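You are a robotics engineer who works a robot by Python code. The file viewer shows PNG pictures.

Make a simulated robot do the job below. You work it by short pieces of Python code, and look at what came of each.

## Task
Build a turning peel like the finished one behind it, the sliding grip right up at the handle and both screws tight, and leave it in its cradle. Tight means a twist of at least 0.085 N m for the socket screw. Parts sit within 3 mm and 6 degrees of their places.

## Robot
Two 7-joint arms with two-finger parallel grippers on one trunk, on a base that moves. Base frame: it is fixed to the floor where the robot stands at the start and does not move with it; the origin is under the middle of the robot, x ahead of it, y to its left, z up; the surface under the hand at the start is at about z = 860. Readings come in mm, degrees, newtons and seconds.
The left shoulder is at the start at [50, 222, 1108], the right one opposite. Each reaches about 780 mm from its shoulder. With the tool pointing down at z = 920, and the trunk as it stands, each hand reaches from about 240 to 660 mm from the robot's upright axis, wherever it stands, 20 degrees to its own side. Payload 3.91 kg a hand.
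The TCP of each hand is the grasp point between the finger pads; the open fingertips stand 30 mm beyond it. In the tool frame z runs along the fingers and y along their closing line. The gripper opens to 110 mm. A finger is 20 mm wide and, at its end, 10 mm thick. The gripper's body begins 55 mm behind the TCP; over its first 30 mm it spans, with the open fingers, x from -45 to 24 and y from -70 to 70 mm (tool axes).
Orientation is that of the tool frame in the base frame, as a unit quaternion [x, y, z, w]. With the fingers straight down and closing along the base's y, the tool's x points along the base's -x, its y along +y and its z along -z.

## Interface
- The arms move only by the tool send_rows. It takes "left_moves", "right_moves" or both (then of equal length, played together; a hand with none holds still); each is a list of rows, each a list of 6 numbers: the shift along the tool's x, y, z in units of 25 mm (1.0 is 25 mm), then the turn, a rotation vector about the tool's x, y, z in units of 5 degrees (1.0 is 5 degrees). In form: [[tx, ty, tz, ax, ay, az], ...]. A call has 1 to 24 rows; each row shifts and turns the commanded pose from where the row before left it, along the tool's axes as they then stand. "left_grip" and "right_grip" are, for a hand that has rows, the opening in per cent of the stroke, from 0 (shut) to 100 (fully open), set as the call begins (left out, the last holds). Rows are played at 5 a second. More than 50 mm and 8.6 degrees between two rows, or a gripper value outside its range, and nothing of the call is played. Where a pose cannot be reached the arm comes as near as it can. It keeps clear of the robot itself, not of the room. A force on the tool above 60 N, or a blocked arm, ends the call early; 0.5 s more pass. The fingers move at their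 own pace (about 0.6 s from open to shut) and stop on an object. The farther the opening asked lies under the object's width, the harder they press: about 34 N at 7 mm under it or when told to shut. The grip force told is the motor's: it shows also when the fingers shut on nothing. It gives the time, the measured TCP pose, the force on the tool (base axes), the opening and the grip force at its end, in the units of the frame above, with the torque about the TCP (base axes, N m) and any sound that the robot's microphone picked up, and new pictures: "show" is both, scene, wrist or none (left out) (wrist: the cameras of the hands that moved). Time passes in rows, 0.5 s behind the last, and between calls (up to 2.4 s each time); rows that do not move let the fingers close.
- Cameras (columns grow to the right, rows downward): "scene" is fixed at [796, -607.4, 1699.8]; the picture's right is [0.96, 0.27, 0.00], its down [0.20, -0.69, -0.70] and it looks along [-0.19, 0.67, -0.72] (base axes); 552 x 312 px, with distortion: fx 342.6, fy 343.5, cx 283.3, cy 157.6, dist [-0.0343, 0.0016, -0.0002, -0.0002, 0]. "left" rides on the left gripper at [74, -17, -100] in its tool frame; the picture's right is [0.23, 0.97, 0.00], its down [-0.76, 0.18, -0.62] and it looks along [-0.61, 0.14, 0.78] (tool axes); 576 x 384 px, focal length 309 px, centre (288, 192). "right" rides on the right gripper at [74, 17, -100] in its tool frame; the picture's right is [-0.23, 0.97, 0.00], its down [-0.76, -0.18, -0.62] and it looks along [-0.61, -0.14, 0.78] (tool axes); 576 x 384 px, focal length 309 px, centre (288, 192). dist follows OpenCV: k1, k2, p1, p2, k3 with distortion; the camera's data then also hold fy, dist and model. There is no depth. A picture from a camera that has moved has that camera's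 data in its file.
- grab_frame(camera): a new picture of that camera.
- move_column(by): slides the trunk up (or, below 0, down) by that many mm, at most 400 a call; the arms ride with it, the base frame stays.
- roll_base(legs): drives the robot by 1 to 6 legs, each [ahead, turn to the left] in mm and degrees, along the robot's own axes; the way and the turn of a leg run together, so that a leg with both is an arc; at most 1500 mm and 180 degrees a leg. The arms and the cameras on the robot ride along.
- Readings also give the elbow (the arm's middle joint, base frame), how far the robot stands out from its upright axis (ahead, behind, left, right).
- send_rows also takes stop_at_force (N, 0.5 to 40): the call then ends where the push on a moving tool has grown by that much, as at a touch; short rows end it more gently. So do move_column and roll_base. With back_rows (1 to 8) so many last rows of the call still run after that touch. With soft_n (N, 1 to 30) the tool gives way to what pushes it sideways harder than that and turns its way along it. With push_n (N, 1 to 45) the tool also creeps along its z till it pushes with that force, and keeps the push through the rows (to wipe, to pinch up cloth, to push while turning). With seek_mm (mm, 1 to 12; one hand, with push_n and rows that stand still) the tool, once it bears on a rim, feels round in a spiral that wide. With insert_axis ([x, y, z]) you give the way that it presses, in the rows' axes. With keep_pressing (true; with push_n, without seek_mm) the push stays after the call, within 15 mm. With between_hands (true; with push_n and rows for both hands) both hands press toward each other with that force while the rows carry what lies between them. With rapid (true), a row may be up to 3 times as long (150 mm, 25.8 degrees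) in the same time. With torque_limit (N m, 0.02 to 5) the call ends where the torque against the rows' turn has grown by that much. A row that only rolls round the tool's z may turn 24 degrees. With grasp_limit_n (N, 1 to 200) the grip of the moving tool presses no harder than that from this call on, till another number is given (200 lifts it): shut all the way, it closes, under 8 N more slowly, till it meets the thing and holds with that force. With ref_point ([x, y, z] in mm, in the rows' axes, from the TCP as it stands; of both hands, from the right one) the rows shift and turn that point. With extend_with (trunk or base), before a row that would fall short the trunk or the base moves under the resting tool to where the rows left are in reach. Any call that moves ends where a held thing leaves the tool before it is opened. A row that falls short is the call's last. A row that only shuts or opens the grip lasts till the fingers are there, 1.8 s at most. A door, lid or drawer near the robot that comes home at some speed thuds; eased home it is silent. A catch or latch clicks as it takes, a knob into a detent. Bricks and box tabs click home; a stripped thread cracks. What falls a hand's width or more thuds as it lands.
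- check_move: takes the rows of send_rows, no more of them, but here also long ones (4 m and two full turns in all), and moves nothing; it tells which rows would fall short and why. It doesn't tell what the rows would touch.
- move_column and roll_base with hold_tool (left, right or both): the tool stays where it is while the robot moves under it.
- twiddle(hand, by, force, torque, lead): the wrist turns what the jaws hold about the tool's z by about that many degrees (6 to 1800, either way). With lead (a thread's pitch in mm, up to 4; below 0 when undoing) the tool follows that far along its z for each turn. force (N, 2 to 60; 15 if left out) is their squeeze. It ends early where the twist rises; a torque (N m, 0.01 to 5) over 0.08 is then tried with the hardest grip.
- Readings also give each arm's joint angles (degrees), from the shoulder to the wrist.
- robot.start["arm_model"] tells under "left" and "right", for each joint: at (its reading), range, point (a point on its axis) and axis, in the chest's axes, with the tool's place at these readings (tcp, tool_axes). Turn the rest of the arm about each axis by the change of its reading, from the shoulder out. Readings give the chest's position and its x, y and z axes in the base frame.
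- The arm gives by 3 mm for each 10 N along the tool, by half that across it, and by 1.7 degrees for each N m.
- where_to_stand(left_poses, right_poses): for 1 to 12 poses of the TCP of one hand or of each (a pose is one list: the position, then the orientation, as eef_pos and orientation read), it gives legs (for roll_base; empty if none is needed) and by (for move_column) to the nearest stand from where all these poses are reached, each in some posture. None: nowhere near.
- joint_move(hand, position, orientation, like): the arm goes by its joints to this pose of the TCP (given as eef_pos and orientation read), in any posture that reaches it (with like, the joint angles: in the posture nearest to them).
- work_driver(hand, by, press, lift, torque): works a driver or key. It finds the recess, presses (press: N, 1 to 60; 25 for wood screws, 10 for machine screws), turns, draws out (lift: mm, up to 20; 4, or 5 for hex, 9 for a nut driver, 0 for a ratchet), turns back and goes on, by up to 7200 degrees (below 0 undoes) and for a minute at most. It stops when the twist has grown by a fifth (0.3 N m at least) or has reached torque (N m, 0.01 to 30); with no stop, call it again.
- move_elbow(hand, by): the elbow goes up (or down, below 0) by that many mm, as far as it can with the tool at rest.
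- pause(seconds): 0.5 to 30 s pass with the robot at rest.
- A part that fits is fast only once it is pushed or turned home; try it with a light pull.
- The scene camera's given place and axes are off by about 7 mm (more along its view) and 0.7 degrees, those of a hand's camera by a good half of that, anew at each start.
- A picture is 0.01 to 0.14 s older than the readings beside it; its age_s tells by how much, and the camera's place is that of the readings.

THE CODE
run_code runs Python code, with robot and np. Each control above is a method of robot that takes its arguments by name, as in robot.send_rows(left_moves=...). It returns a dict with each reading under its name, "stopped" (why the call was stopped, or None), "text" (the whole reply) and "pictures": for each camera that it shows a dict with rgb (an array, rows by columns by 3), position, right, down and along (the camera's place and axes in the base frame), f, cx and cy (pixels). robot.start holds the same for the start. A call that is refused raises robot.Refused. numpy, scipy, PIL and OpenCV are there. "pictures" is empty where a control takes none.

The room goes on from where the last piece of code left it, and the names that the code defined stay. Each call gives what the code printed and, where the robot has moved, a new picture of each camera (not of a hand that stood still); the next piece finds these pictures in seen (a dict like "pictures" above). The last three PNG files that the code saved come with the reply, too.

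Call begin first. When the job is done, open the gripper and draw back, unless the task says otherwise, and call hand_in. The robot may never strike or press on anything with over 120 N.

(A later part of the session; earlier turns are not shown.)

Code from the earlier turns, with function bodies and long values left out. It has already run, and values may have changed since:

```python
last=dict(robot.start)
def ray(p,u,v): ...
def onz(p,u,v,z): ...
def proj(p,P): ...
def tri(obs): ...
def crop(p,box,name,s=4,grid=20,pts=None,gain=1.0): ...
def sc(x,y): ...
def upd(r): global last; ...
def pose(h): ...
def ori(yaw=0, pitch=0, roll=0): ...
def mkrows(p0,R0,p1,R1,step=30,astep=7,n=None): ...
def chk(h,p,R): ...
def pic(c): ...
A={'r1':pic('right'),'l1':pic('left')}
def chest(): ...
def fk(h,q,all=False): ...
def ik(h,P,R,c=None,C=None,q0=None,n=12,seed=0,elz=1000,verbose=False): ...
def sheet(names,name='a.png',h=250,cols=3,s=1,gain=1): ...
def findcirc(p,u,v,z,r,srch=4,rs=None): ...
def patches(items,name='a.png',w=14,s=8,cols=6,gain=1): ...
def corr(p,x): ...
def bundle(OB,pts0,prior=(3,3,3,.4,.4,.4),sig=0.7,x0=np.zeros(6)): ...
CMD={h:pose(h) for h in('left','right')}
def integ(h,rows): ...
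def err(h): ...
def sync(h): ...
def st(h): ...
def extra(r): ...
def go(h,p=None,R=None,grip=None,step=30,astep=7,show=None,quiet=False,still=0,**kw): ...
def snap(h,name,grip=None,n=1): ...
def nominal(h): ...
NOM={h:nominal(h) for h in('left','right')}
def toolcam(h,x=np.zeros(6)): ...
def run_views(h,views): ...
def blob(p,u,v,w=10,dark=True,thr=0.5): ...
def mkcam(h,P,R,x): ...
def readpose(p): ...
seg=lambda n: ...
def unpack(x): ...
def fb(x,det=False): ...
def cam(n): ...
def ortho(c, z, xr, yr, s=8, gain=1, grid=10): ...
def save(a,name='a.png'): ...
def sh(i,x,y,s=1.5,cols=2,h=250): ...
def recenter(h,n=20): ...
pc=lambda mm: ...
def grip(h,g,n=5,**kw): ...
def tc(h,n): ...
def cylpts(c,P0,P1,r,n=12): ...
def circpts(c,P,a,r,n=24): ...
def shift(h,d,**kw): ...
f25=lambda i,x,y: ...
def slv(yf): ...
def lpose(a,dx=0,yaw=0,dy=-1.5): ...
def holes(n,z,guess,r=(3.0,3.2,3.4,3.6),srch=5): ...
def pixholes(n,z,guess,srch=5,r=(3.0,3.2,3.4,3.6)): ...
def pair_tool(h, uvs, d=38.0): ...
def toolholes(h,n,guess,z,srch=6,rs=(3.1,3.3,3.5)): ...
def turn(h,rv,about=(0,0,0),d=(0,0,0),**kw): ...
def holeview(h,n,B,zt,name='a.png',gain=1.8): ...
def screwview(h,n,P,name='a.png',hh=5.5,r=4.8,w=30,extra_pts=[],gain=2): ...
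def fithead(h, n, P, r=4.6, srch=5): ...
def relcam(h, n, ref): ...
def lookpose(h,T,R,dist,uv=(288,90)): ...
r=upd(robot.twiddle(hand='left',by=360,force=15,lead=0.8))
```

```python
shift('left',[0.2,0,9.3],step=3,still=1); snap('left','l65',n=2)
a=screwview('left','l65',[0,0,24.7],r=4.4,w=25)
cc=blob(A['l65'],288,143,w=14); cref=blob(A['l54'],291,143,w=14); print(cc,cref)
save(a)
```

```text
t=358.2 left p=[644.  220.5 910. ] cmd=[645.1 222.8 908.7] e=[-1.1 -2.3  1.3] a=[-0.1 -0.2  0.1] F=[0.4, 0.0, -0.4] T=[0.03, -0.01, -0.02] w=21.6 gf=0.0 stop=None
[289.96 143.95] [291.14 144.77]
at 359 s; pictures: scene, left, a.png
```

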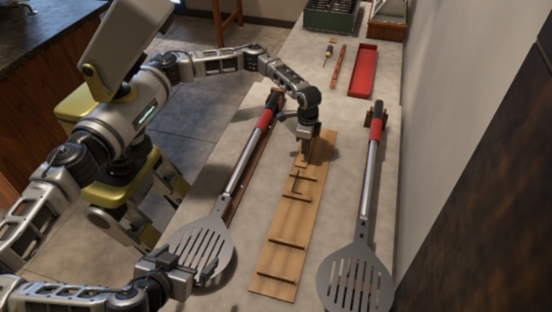

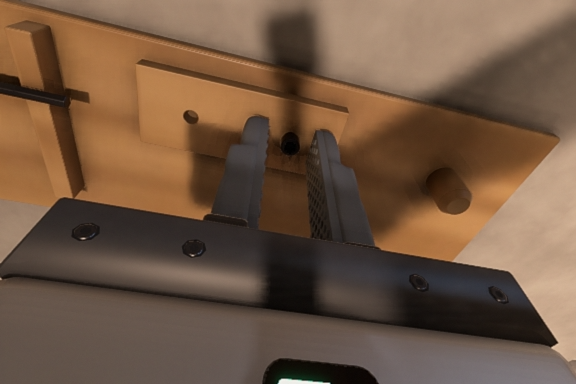

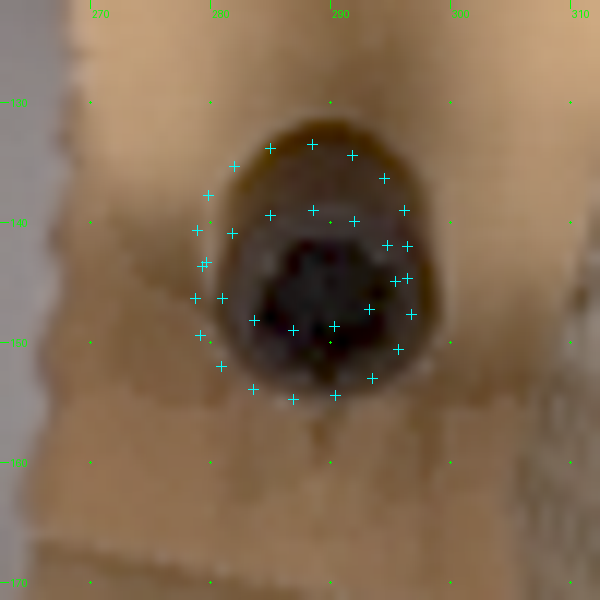

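```python
shift('left',[0.3,1.0,0],still=2); snap('left','l66',n=2); print(blob(A['l66'],288,143,w=14))
grip('left',pc(15),n=3); grip('left',0,n=4)
shift('left',[0,0,-20],step=4)
go('left',[560,60,1000],ori(0),quiet=True); snap('left','l67')
go('left',[466.0,-111.3,985],ori(0),quiet=True)
go('left',[466.0,-111.3,958],ori(0),step=6); snap('left','l68',n=2)
c=tc('left','l68')
crop(A['l68'],(250,95,390,175),'b.png',s=10,gain=1.6,grid=10,pts=circpts(c,[0,0,52],[0,0,1],3.2,12))
save(np.hstack([screwview('left',n,[0,0,24.7],r=4.4,w=28,extra_pts=circpts(c,[0,0,39.3],[0,0,1],2.6,12)) for n in('l67','l57')]))
```

```text
t=359.4 left p=[644.5 222.4 909.5] cmd=[644.8 223.8 908.7] e=[-0.3 -1.4  0.8] a=[-0.1 -0.2  0.1] F=[-0.1, 0.6, 0.1] T=[0.01, -0.01, -0.03] w=21.6 gf=0.0 stop=None
   left_mean force [0.29, -0.09, -0.61]
   right_mean force [0.32, 0.19, -0.14]
[288.18 145.04]
t=360.9 left p=[644.6 222.1 909.6] cmd=[644.8 223.8 908.7] e=[-0.2 -1.7  0.9] a=[ 0.3 -0.   0.1] F=[0.6, -0.7, -0.8] T=[0.0, 0.01, 0.0] w=14.5 gf=0.1 stop=None
   left_mean force [-0.03, 0.1, 0.01]
   right_mean force [0.28, 0.05, 0.07]
t=362.1 left p=[644.6 222.1 909.6] cmd=[644.8 223.8 908.7] e=[-0.2 -1.7  0.9] a=[ 0.3 -0.   0.1] F=[-0.5, -1.0, 0.1] T=[-0.01, 0.02, 0.01] w=8.4 gf=34.1 stop=None
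   left_mean force [-0.23, 0.18, -0.2]
   right_mean force [-0.23, -0.05, -0.05]
t=363.4 left p=[645.3 223.6 929.1] cmd=[644.8 223.8 928.7] e=[ 0.5 -0.2  0.4] a=[ 0.3 -0.   0.1] F=[0.0, -0.3, 0.5] T=[-0.01, 0.02, 0.01] w=8.4 gf=33.7 stop=None
t=368.9 left p=[ 464.3 -111.8  958.7] cmd=[ 466.  -111.3  958. ] e=[-1.7 -0.5  0.7] a=[-0.1 -0.1 -0. ] F=[-0.6, -0.1, -0.6] T=[0.01, 0.01, 0.0] w=8.4 gf=34.2 stop=None
at 369 s; pictures: scene, left, b.png, a.png
```

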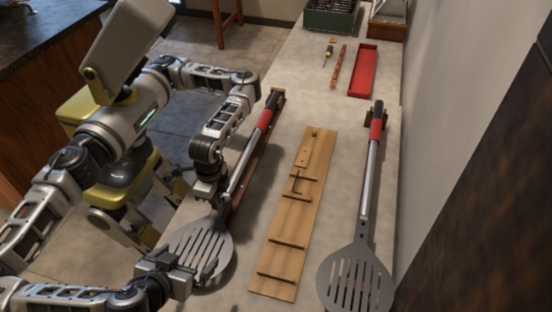

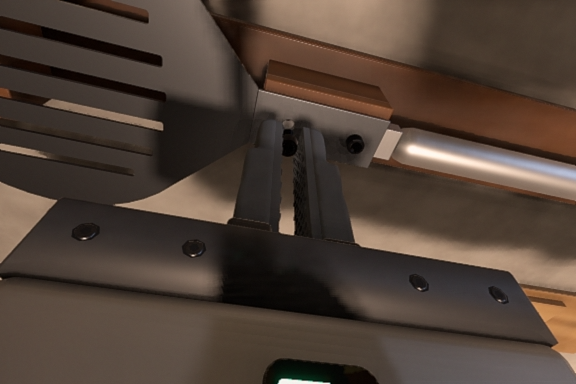

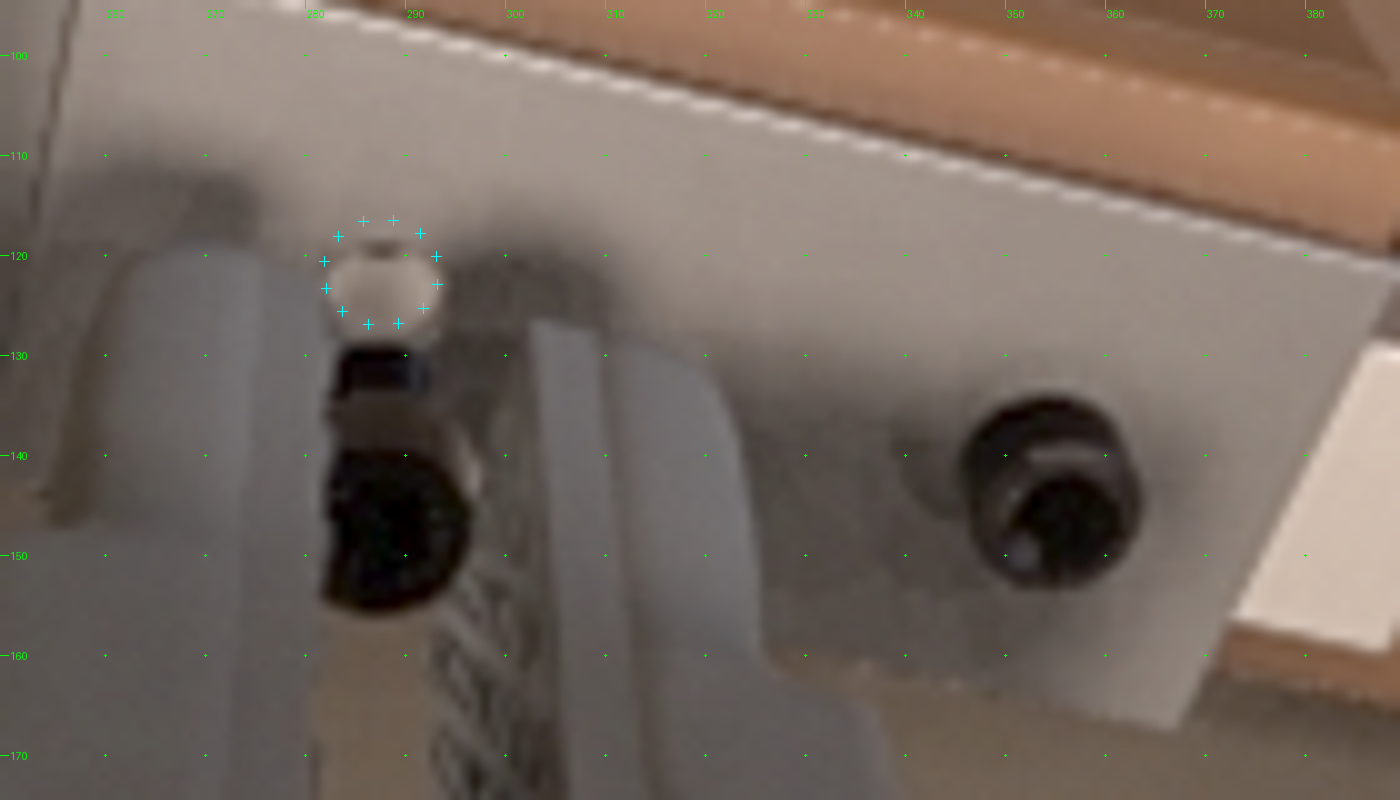

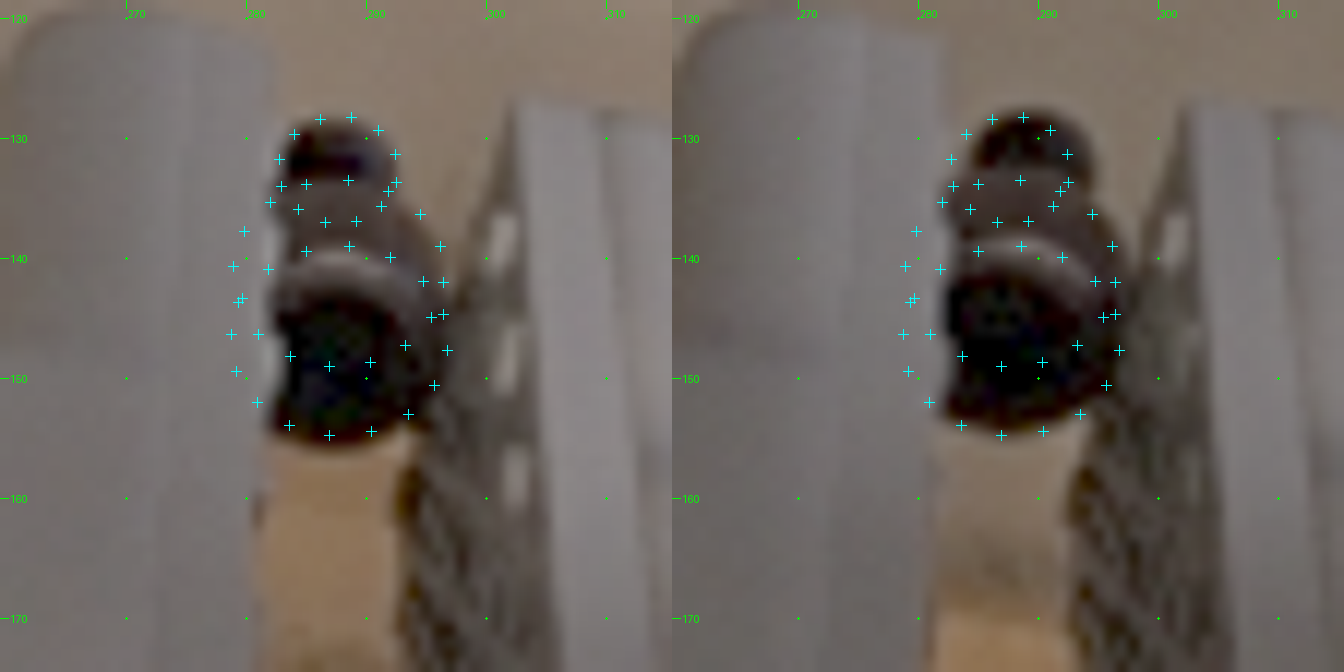

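```python
shift('left',[-0.6,0.3,8.5],step=2,still=1); snap('left','l69',n=2)
c=tc('left','l69')
a=np.array(crop(A['l69'],(255,105,325,160),'a.png',s=16,gain=1.6,grid=10,pts=circpts(c,[-.3,0,43],[0,0,1],3.2,12)))
```

```text
t=370.7 left p=[ 465.5 -112.1  948.8] cmd=[ 466.6 -111.   949.5] e=[-1.1 -1.1 -0.7] a=[-0.  -0.1 -0. ] F=[1.0, 0.1, 0.3] T=[0.0, 0.0, 0.02] w=8.4 gf=34.3 stop=None
at 371 s; pictures: scene, left, a.png
```

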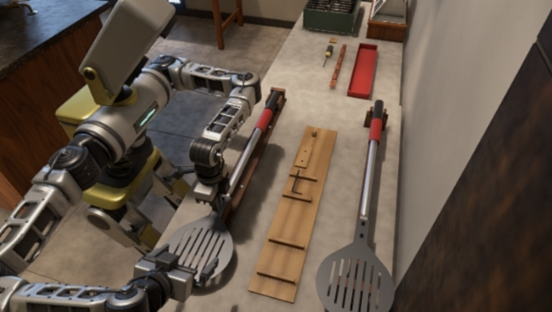

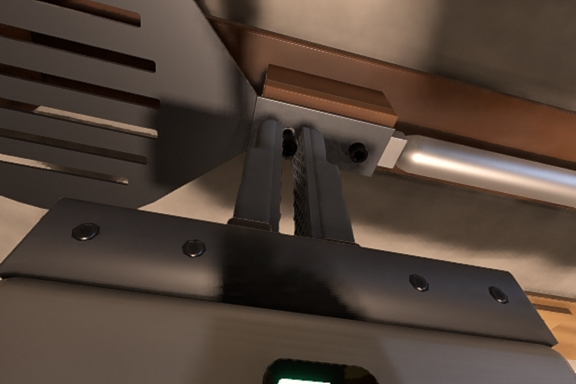

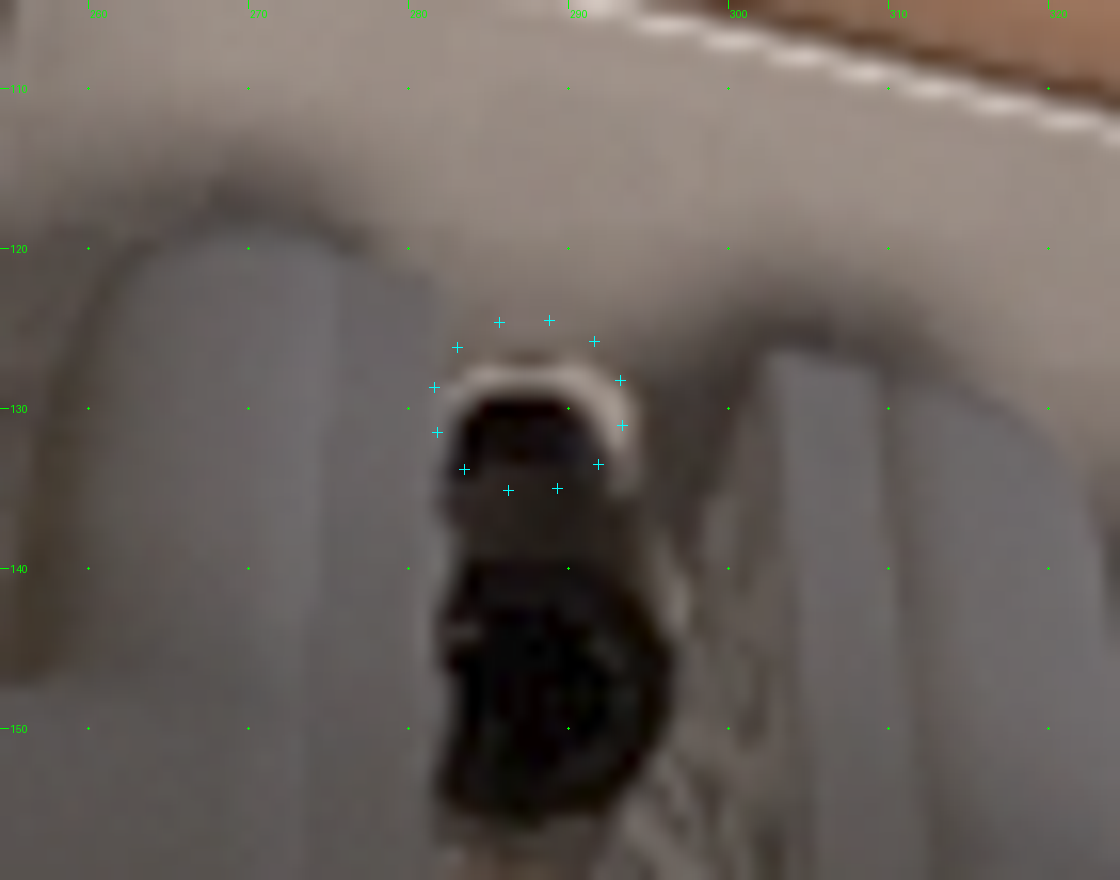

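```python
shift('left',[0,0.3,0],quiet=True)
r=shift('left',[0,0,9.5],step=.5,stop_at_force=3.5)
snap('left','l70',n=3); st('left')
a=np.array(crop(A['l70'],(250,95,390,175),'a.png',s=10,gain=1.6,grid=10))
```

```text
t=376.1 left p=[ 466.  -111.9  942.8] cmd=[ 466.6 -110.7  940. ] e=[-0.6 -1.2  2.8] a=[-0.1 -0.1 -0. ] F=[0.6, -1.1, -0.5] T=[0.01, 0.04, 0.0] w=8.4 gf=34.1 stop=stopped in row 19 (left hand): the force on the tool changed by as much as was asked; the commanded pose now lies on the row's line, as far along as the tool got
   stopped in row 19 (left hand) the force on the tool changed by as much as was asked; the commanded pose now lies on the row's line, as far along as the tool got
   (resynced)
t=376.7 left p=[ 466.  -111.9  942.8] cmd=[ 466.  -111.9  942.8] e=[0. 0. 0.] a=[0. 0. 0.] F=[0.0, 0.9, 0.1] T=[0.05, 0.02, -0.03] w=8.4 gf=33.9 stop=None
at 377 s; pictures: scene, left, a.png
```

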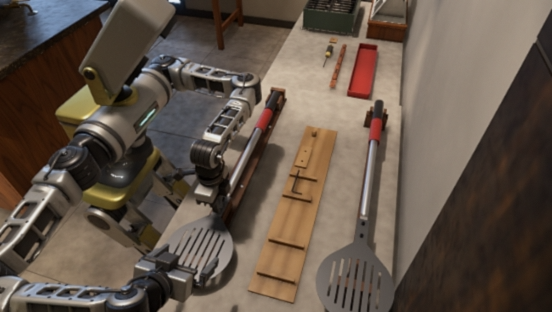

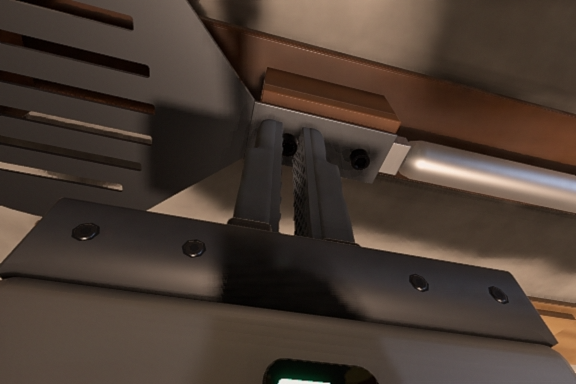

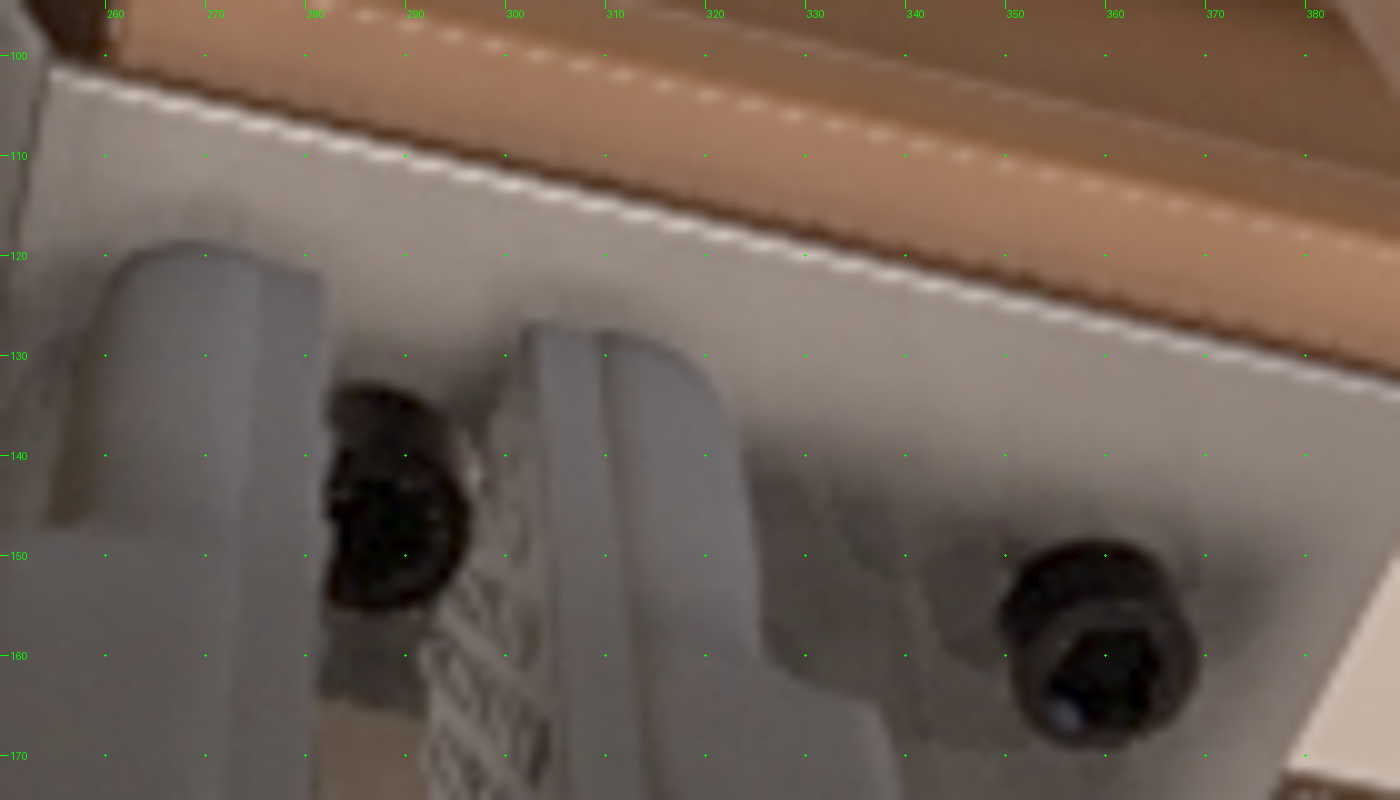

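```python
shift('left',[0,0,0.6],step=.3,still=2)
r=upd(robot.twiddle(hand='left',by=720,force=15,lead=0.8)); sync('left'); st('left'); extra(r); print(last['left_joint angles'])
snap('left','l71',n=2)
a=np.array(crop(A['l71'],(190,75,380,190),'a.png',s=8,gain=1.8,grid=10))
```

```text
t=377.8 left p=[ 463.6 -112.   942.3] cmd=[ 466.  -111.9  942.2] e=[-2.4 -0.1  0.1] a=[0. 0. 0.] F=[0.5, 0.1, 2.2] T=[0.02, -0.03, 0.02] w=8.4 gf=33.9 stop=None
   left_mean force [0.29, 0.36, 2.28]
   right_mean force [0.02, 0.16, 0.11]
t=412.7 left p=[ 464.8 -110.5  941. ] cmd=[ 464.8 -110.5  941. ] e=[0. 0. 0.] a=[0. 0. 0.] F=[0.2, 0.3, -0.8] T=[0.0, 0.02, 0.01] w=15.4 gf=0.0 stop=None
   left_mean force [0.16, -0.28, -0.22]
   right_mean force [-0.09, -0.2, -0.04]
   fingers rolled 720.0
   strokes 5
[78.5, -7.0, -75.2, 88.9, 78.0, -105.7, -87.7]
at 413 s; pictures: scene, left, a.png
```

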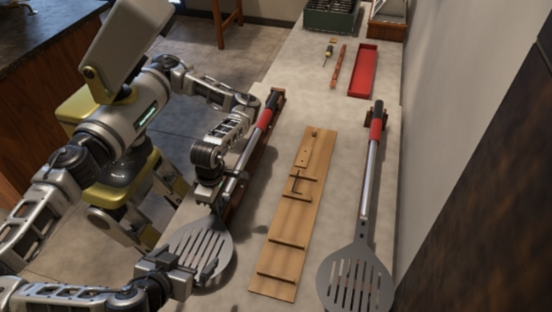

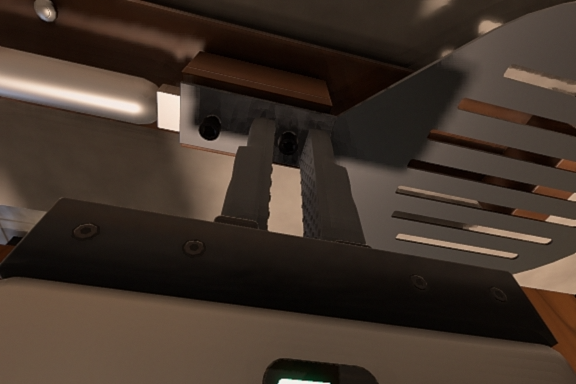

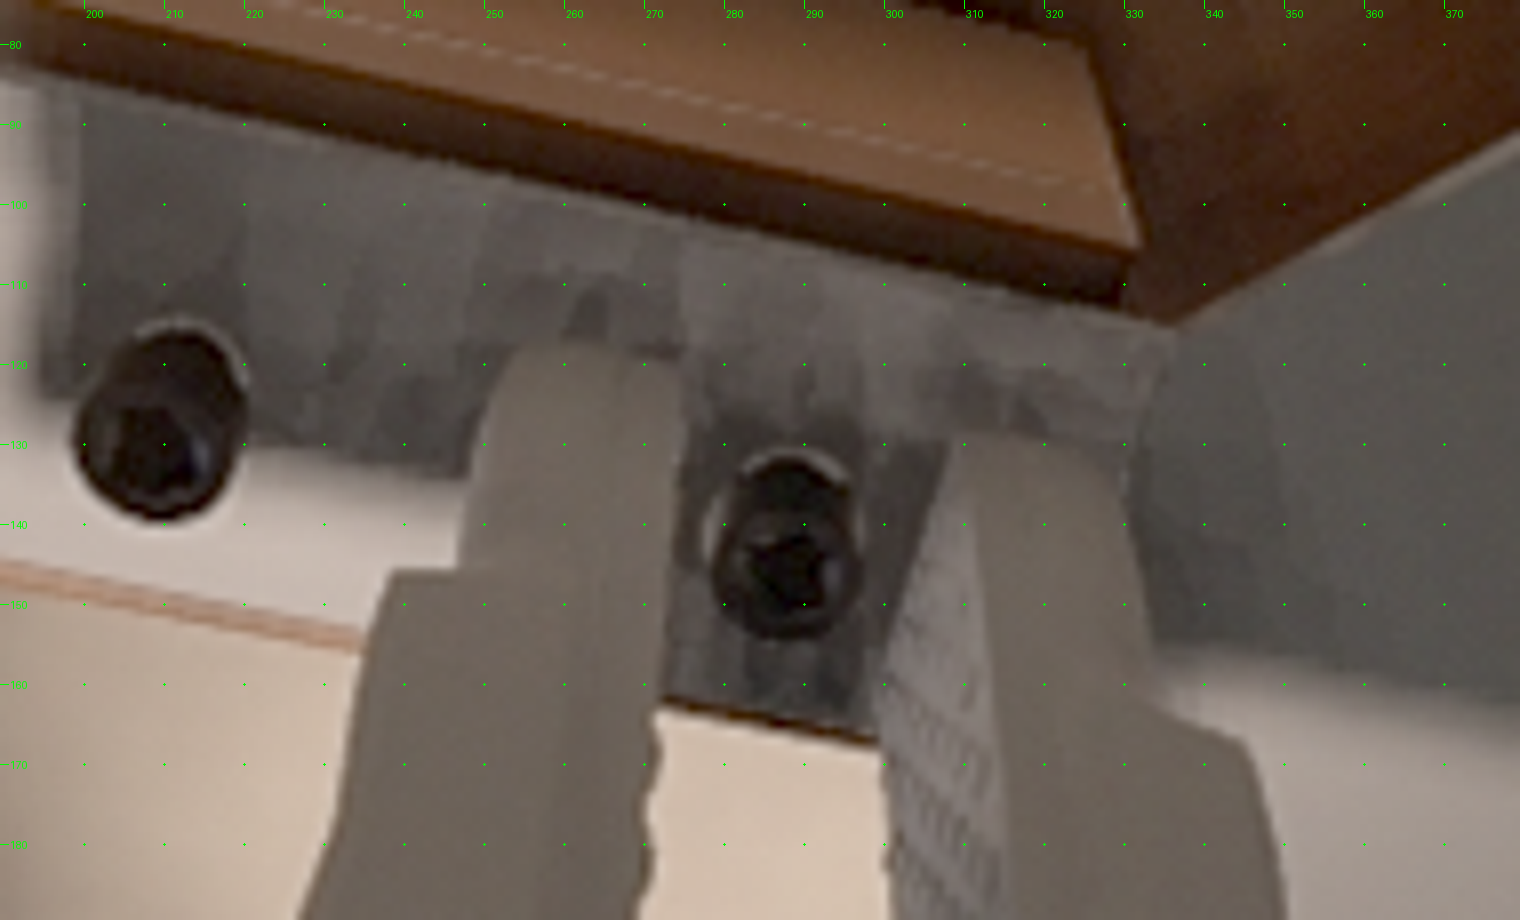

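```python
shift('left',[0,0,-50],step=8)
turn('left',[0,0,-90],quiet=True)
go('left',[480,130,1020],ori(0),quiet=True)
Rs=ori(-180,42); Ps_=lookpose('right',[465.5,-92,912],Rs,150,uv=(288,105)); print(Ps_, Ps_+Rs.apply(NOM['right'][0]),Ps_+Rs.apply([0,0,30]))
print(ik('right',Ps_,Rs,q0=np.array(last['right_joint angles']))[0][:4])
```

```text
t=415.1 left p=[ 464.9 -111.8  988.6] cmd=[ 465.  -110.6  991. ] e=[-0.1 -1.2 -2.4] a=[0. 0. 0.] F=[-0.3, 0.0, 0.1] T=[-0.01, 0.0, 0.02] w=15.4 gf=0.1 stop=None
[487.8  -86.19 953.56] [ 609.83 -102.9   979.61] [467.72 -86.19 931.27]
(np.float64(0.0), np.float64(16.0), array([ 103.,   21., -111.,   83.,  -41.,   99.,   56.]), array([ 450., -313., 1163.]))
at 421 s; pictures: scene, left
```

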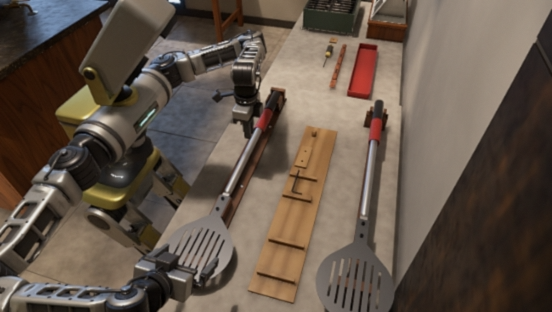

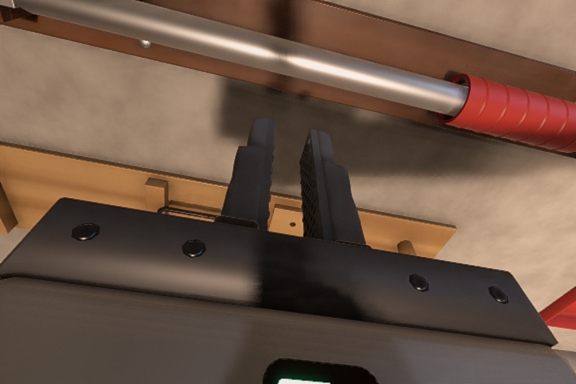

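```python
Rs=ori(-180,50); Ps_=lookpose('right',[465.5,-92,912],Rs,165,uv=(288,95)); print(Ps_, Ps_+Rs.apply(NOM['right'][0]),Ps_+Rs.apply([0,0,30]))
go('right',[510,-200,1020],ori(-180,30),quiet=True)
go('right',Ps_+[0,0,35],Rs,quiet=True)
go('right',Ps_,Rs,step=10); snap('right','r55')
def sideview(n,name='a.png'):
    c=cam(n); u=proj(c,[465.5,-92,912]).round().astype(int)
    return np.array(crop(A[n],(u[0]-65,u[1]-32,u[0]+65,u[1]+32),name,s=12,gain=1.7,grid=0))
sideview('r55');
```

```text
[506.12 -86.31 959.23] [ 630.59 -103.02  968.04] [483.14 -86.31 939.95]
t=426.7 right p=[504.  -86.7 957.8] cmd=[506.1 -86.3 959.2] e=[-2.1 -0.4 -1.4] a=[-0.1  0.2 -0.3] F=[0.2, 0.5, -0.3] T=[0.0, 0.0, 0.02] w=110.0 gf=0.2 stop=None
at 427 s; pictures: scene, right, a.png
```

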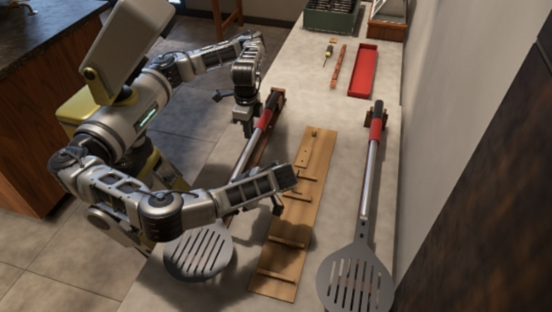

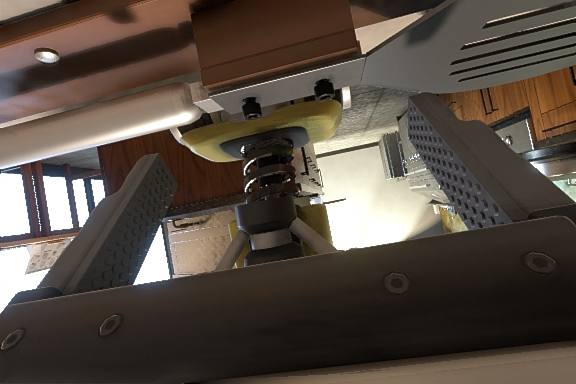

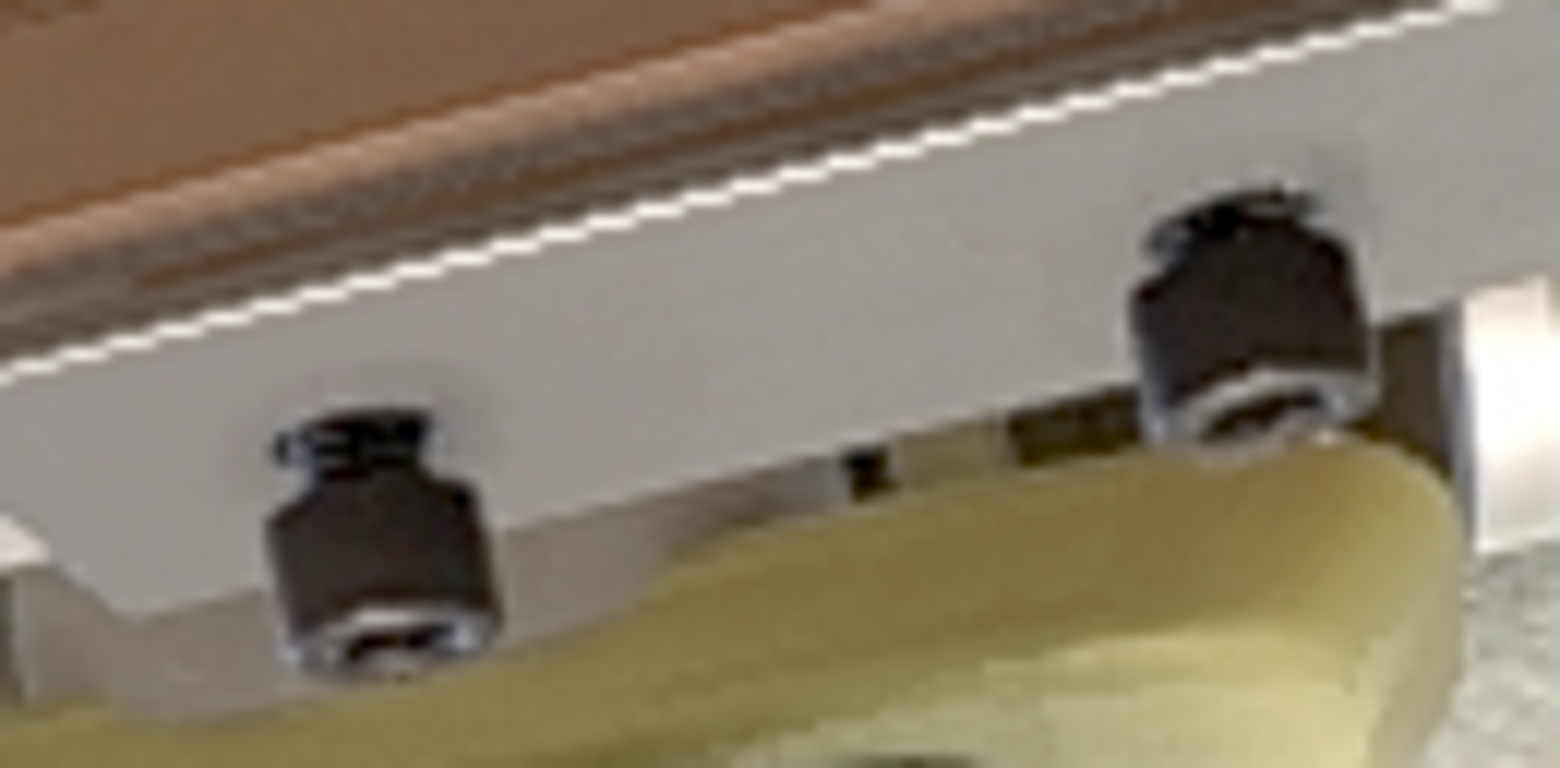

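```python
go('right',Ps_+[0,-30,60],Rs,quiet=True)
go('right',[500,-340,1040],ori(-180,20))
go('left',[466,-111,985],ori(0),grip=pc(17),quiet=True)
go('left',[466,-111,941.5],ori(0),step=5,stop_at_force=4); snap('left','l72',n=2)
screwview('left','l72',[0,0,26],hh=5,r=4.3,w=28);
```

```text
t=430.1 right p=[ 499.7 -338.8 1037.8] cmd=[ 500. -340. 1040.] e=[-0.3  1.2 -2.2] a=[0.  0.3 0.1] F=[0.1, 0.0, -0.1] T=[-0.03, -0.01, 0.0] w=110.0 gf=0.0 stop=None
t=434.5 left p=[ 464.4 -111.2  942.1] cmd=[ 466.  -111.   941.5] e=[-1.6 -0.2  0.6] a=[ 0.2 -0.  -0.2] F=[-0.3, -0.5, -0.7] T=[-0.01, -0.04, -0.04] w=16.6 gf=0.1 stop=None
at 435 s; pictures: scene, right, left, a.png
```

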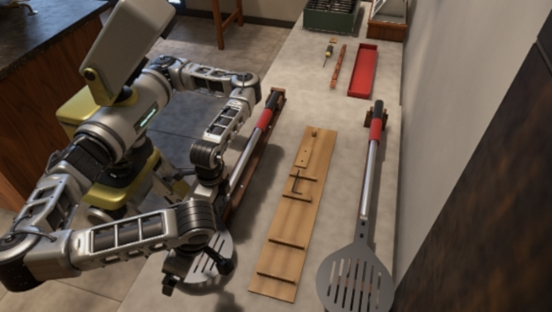

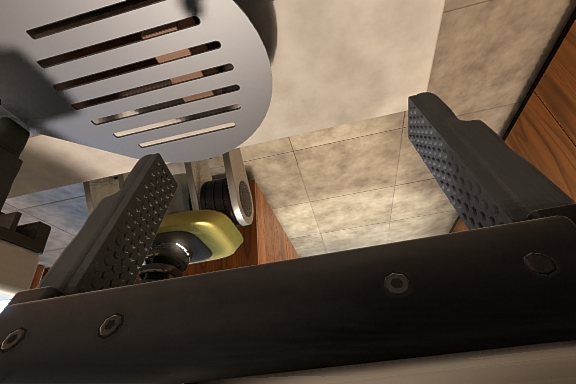

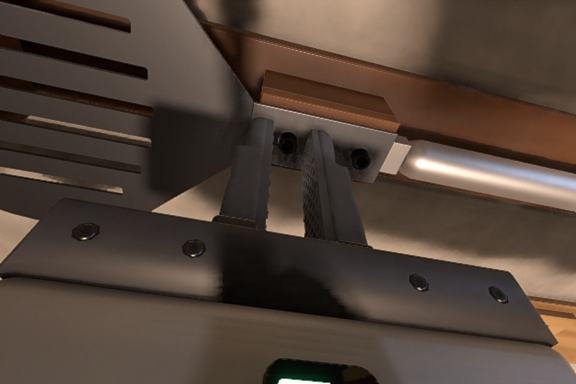

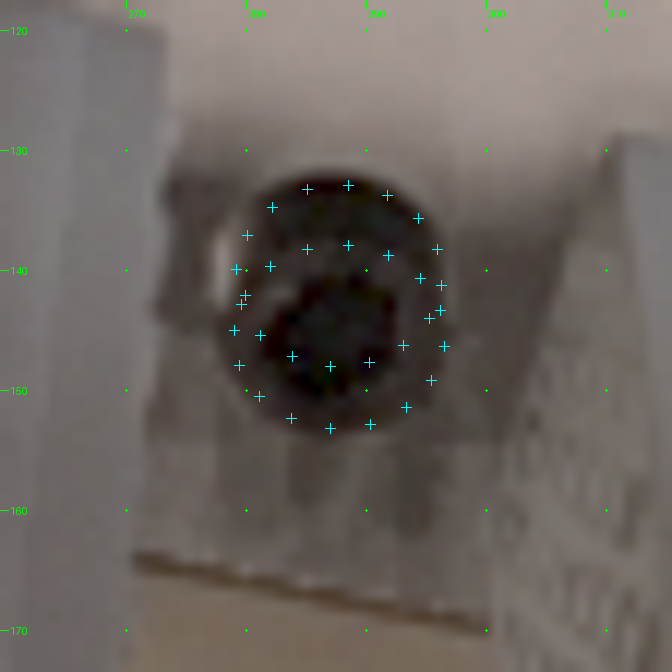

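```python
r=upd(robot.twiddle(hand='left',by=1440,force=15,lead=0.8)); sync('left'); st('left'); extra(r); print(last['left_joint angles'])
snap('left','l73',n=2)
a=np.array(crop(A['l73'],(190,75,380,190),'a.png',s=8,gain=1.8,grid=10))
```

```text
t=500.7 left p=[ 464.3 -111.7  942.6] cmd=[ 464.3 -111.7  942.6] e=[0. 0. 0.] a=[0. 0. 0.] F=[-0.9, 0.2, -0.3] T=[0.0, 0.02, -0.03] w=15.7 gf=0.0 stop=it turns too hard, or the strokes slip, at about 0.18 N m
   left_mean force [0.03, 0.05, -0.24]
   right_mean force [0.15, 0.03, -0.22]
   fingers rolled 848.0
   strokes 9
[71.8, -9.9, -67.7, 88.5, 69.8, -114.0, 7.6]
at 501 s; pictures: scene, left, a.png
```

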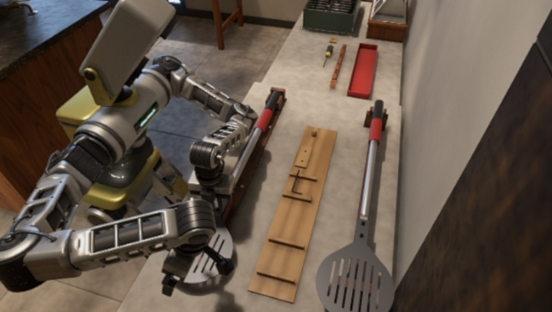

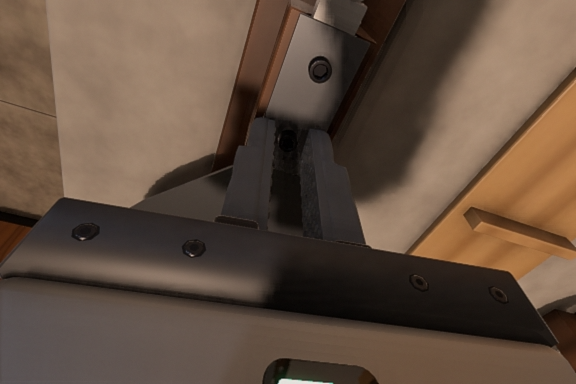

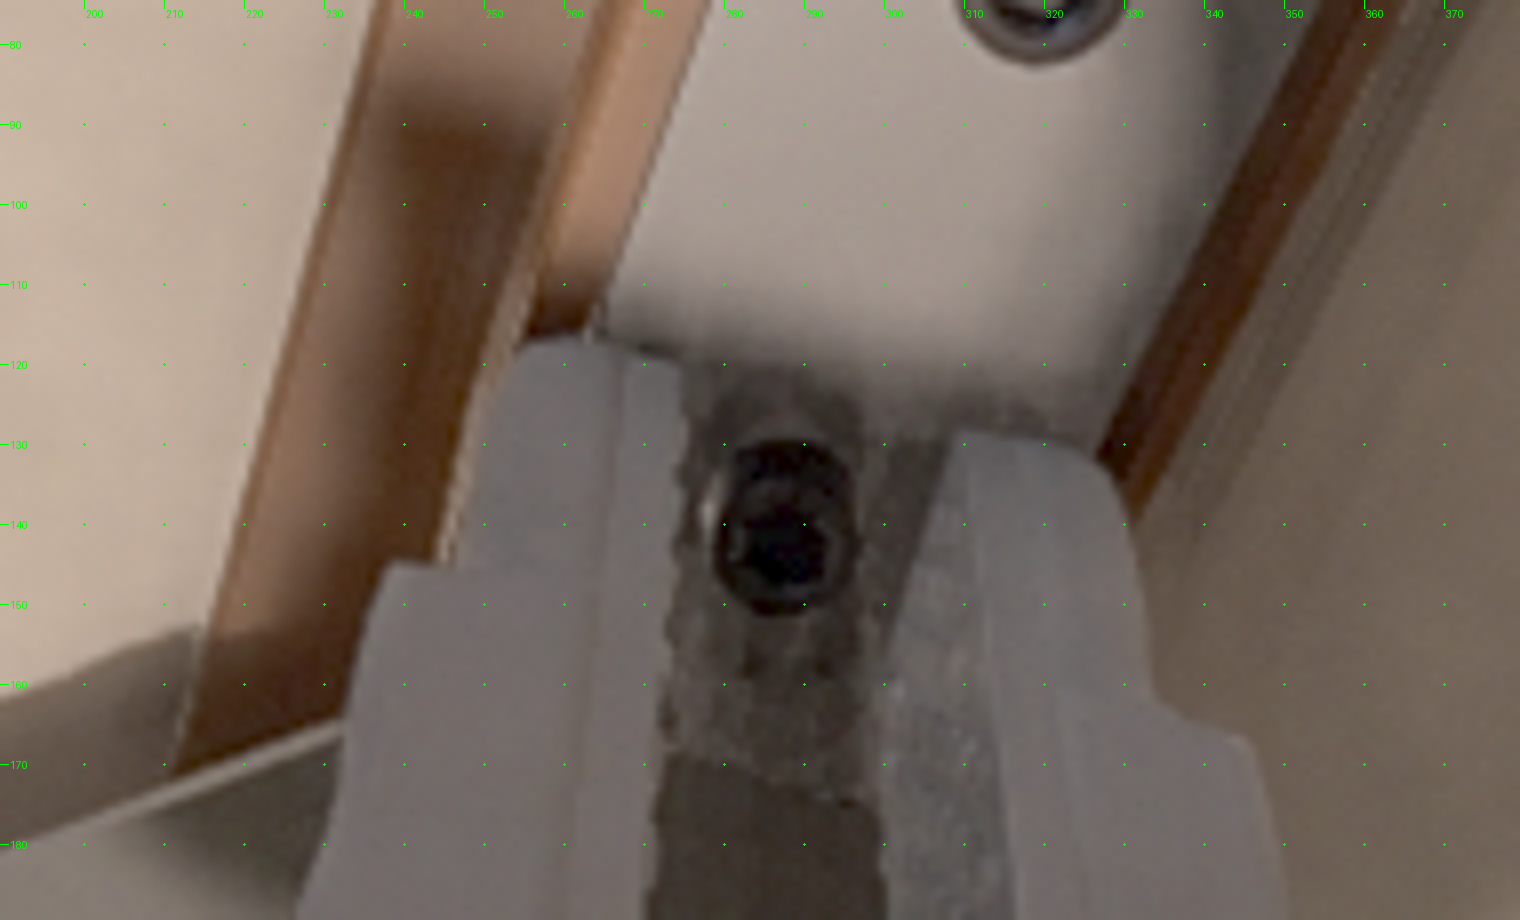

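```python
shift('left',[0,0,-50],step=8)
go('left',[480,130,1020],ori(0),quiet=True)
r=upd(robot.move_elbow(hand='left',by=80)); print(last['left_joint angles'],last['left_elbow']); st('left')
def look_side(n):
    go('right',[510,-200,1020],ori(-180,30),quiet=True)
    go('right',Ps_+[0,0,35],Rs,quiet=True)
    go('right',Ps_,Rs,step=10,quiet=True); snap('right',n)
look_side('r56')
save(np.vstack([sideview('r55'),sideview('r56')]))
```

```text
t=503.0 left p=[ 463.8 -111.6  991.7] cmd=[ 464.3 -112.   992.6] e=[-0.5  0.4 -0.9] a=[-0.1 -0.1 -0.1] F=[-0.4, 0.5, -0.7] T=[-0.02, -0.02, 0.01] w=15.7 gf=0.1 stop=None
[123.1, 39.7, -107.1, 117.2, 114.5, -83.4, 72.2] [375.4, 398.6, 1233.9]
t=507.1 left p=[ 479.4  129.8 1019.5] cmd=[ 480.  130. 1020.] e=[-0.6 -0.2 -0.5] a=[-0.  0. -0.] F=[-0.2, 0.1, 1.2] T=[-0.02, -0.01, -0.03] w=15.7 gf=0.1 stop=None
at 511 s; pictures: scene, right, left, a.png
```

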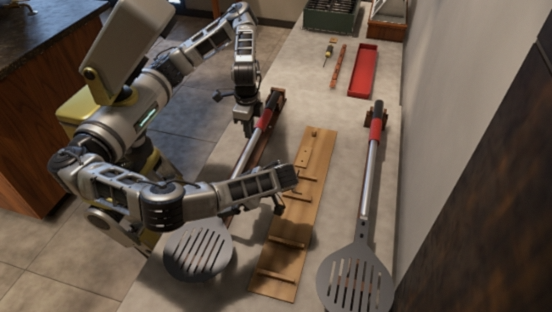

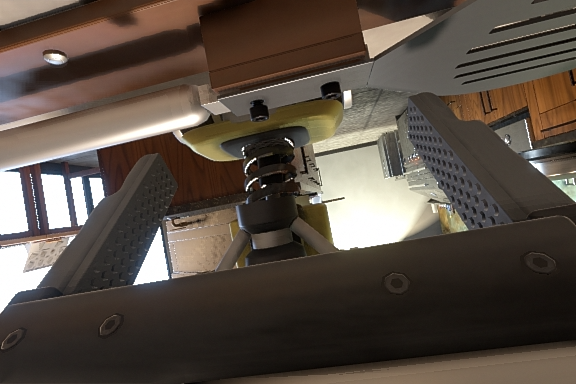

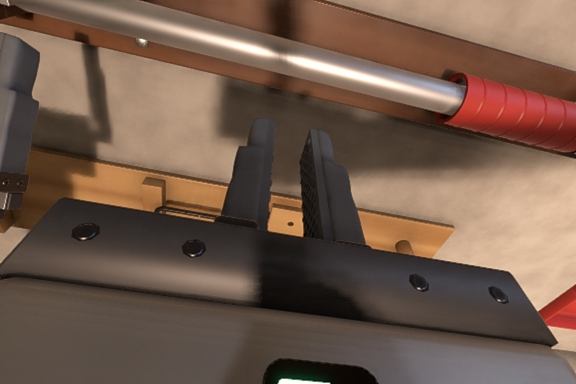

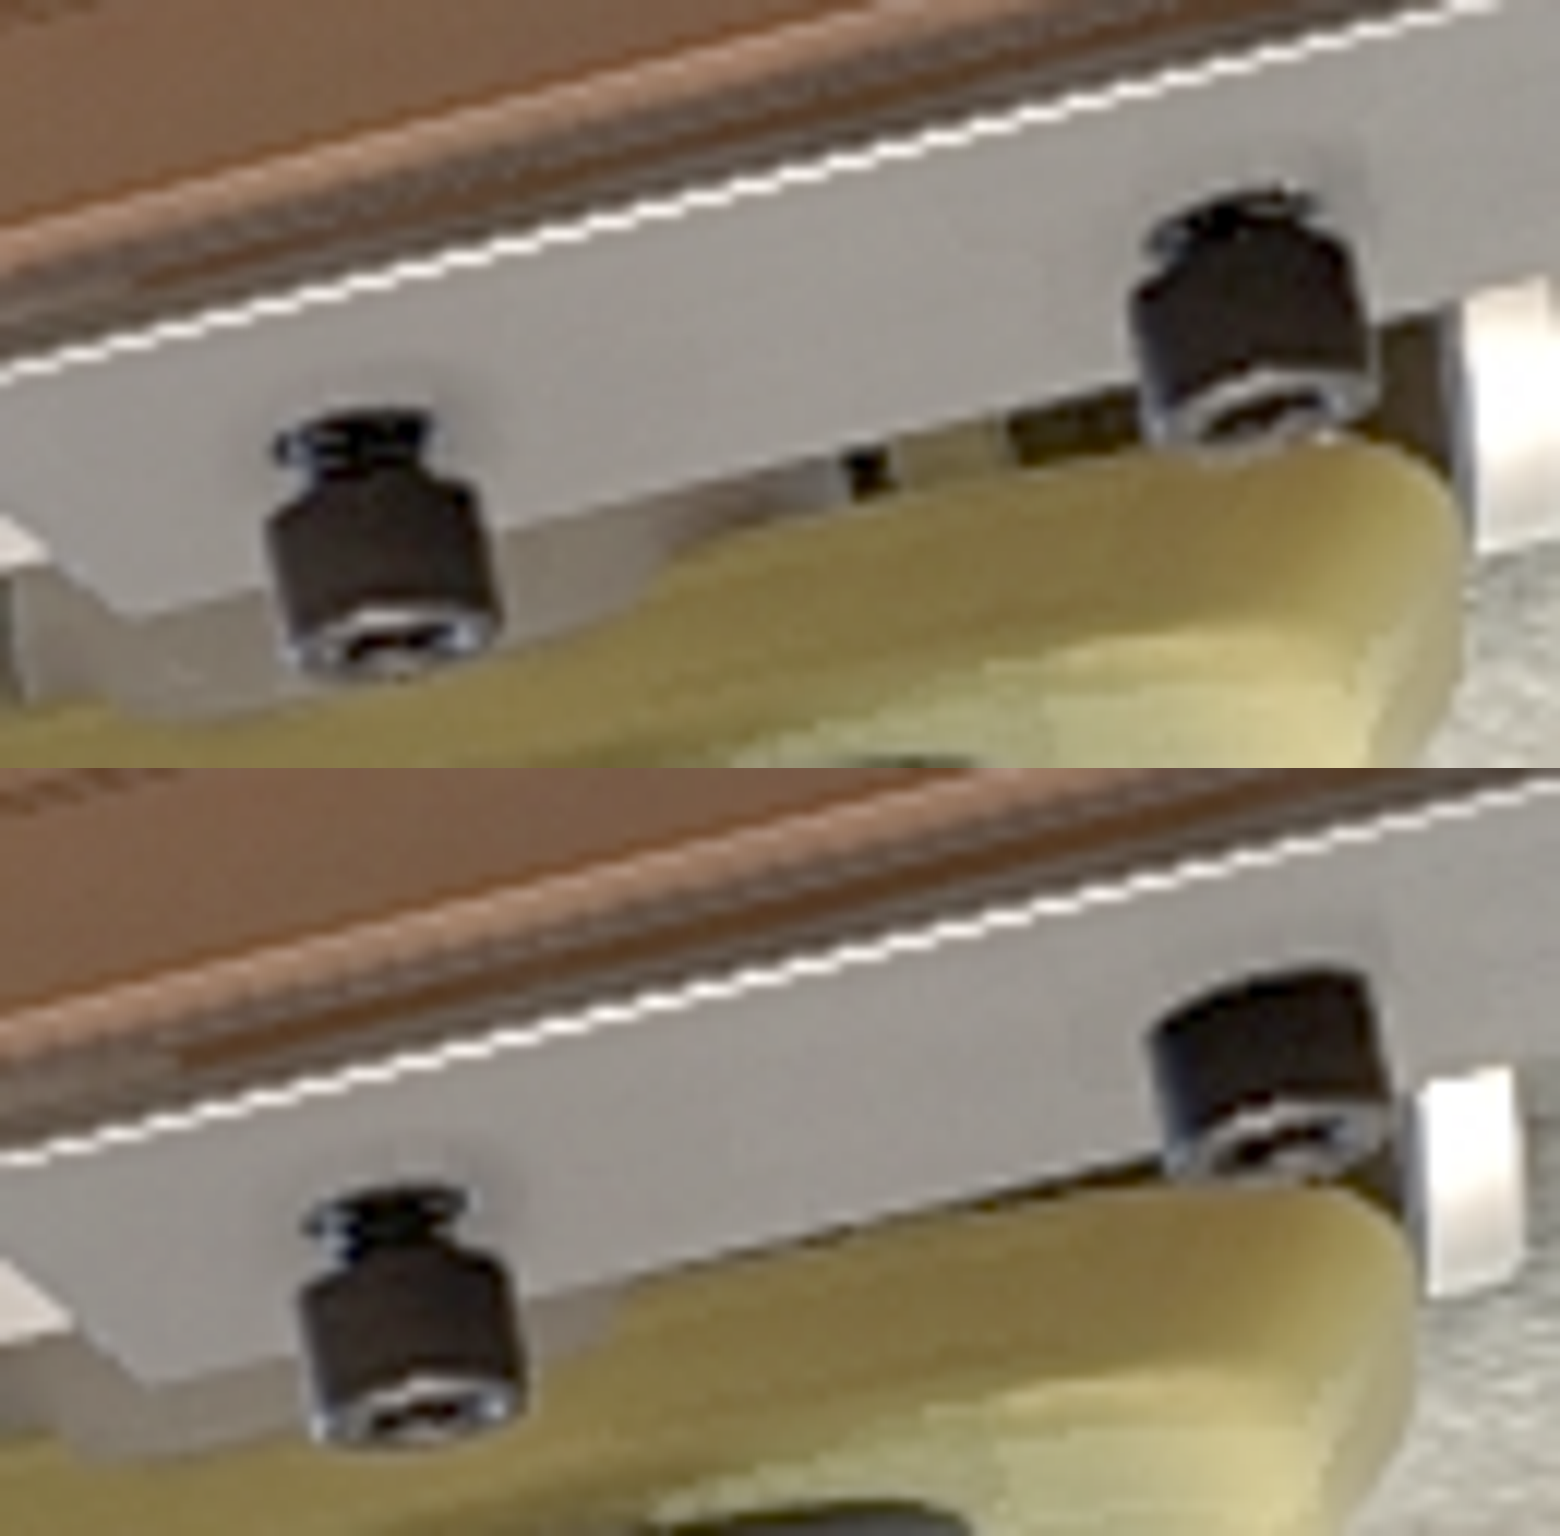

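```python
go('right',Ps_+[0,-30,60],Rs,quiet=True)
go('right',[500,-340,1040],ori(-180,20),quiet=True)
go('left',[465.5,-73.5,985],ori(0),grip=pc(17),quiet=True)
go('left',[465.5,-73.5,941],ori(0),step=5,stop_at_force=4); snap('left','l74',n=2)
screwview('left','l74',[0,0,25.2],hh=5,r=4.3,w=28); print(last['left_joint angles'])
```

```text
t=518.5 left p=[464.5 -73.6 940.4] cmd=[465.5 -73.5 941. ] e=[-1.  -0.1 -0.6] a=[0. 0. 0.] F=[-0.4, 0.1, -0.7] T=[0.01, -0.03, 0.0] w=16.9 gf=0.1 stop=None
[112.4, -0.4, -107.2, 97.0, 111.3, -71.3, 90.3]
at 519 s; pictures: scene, right, left, a.png
```

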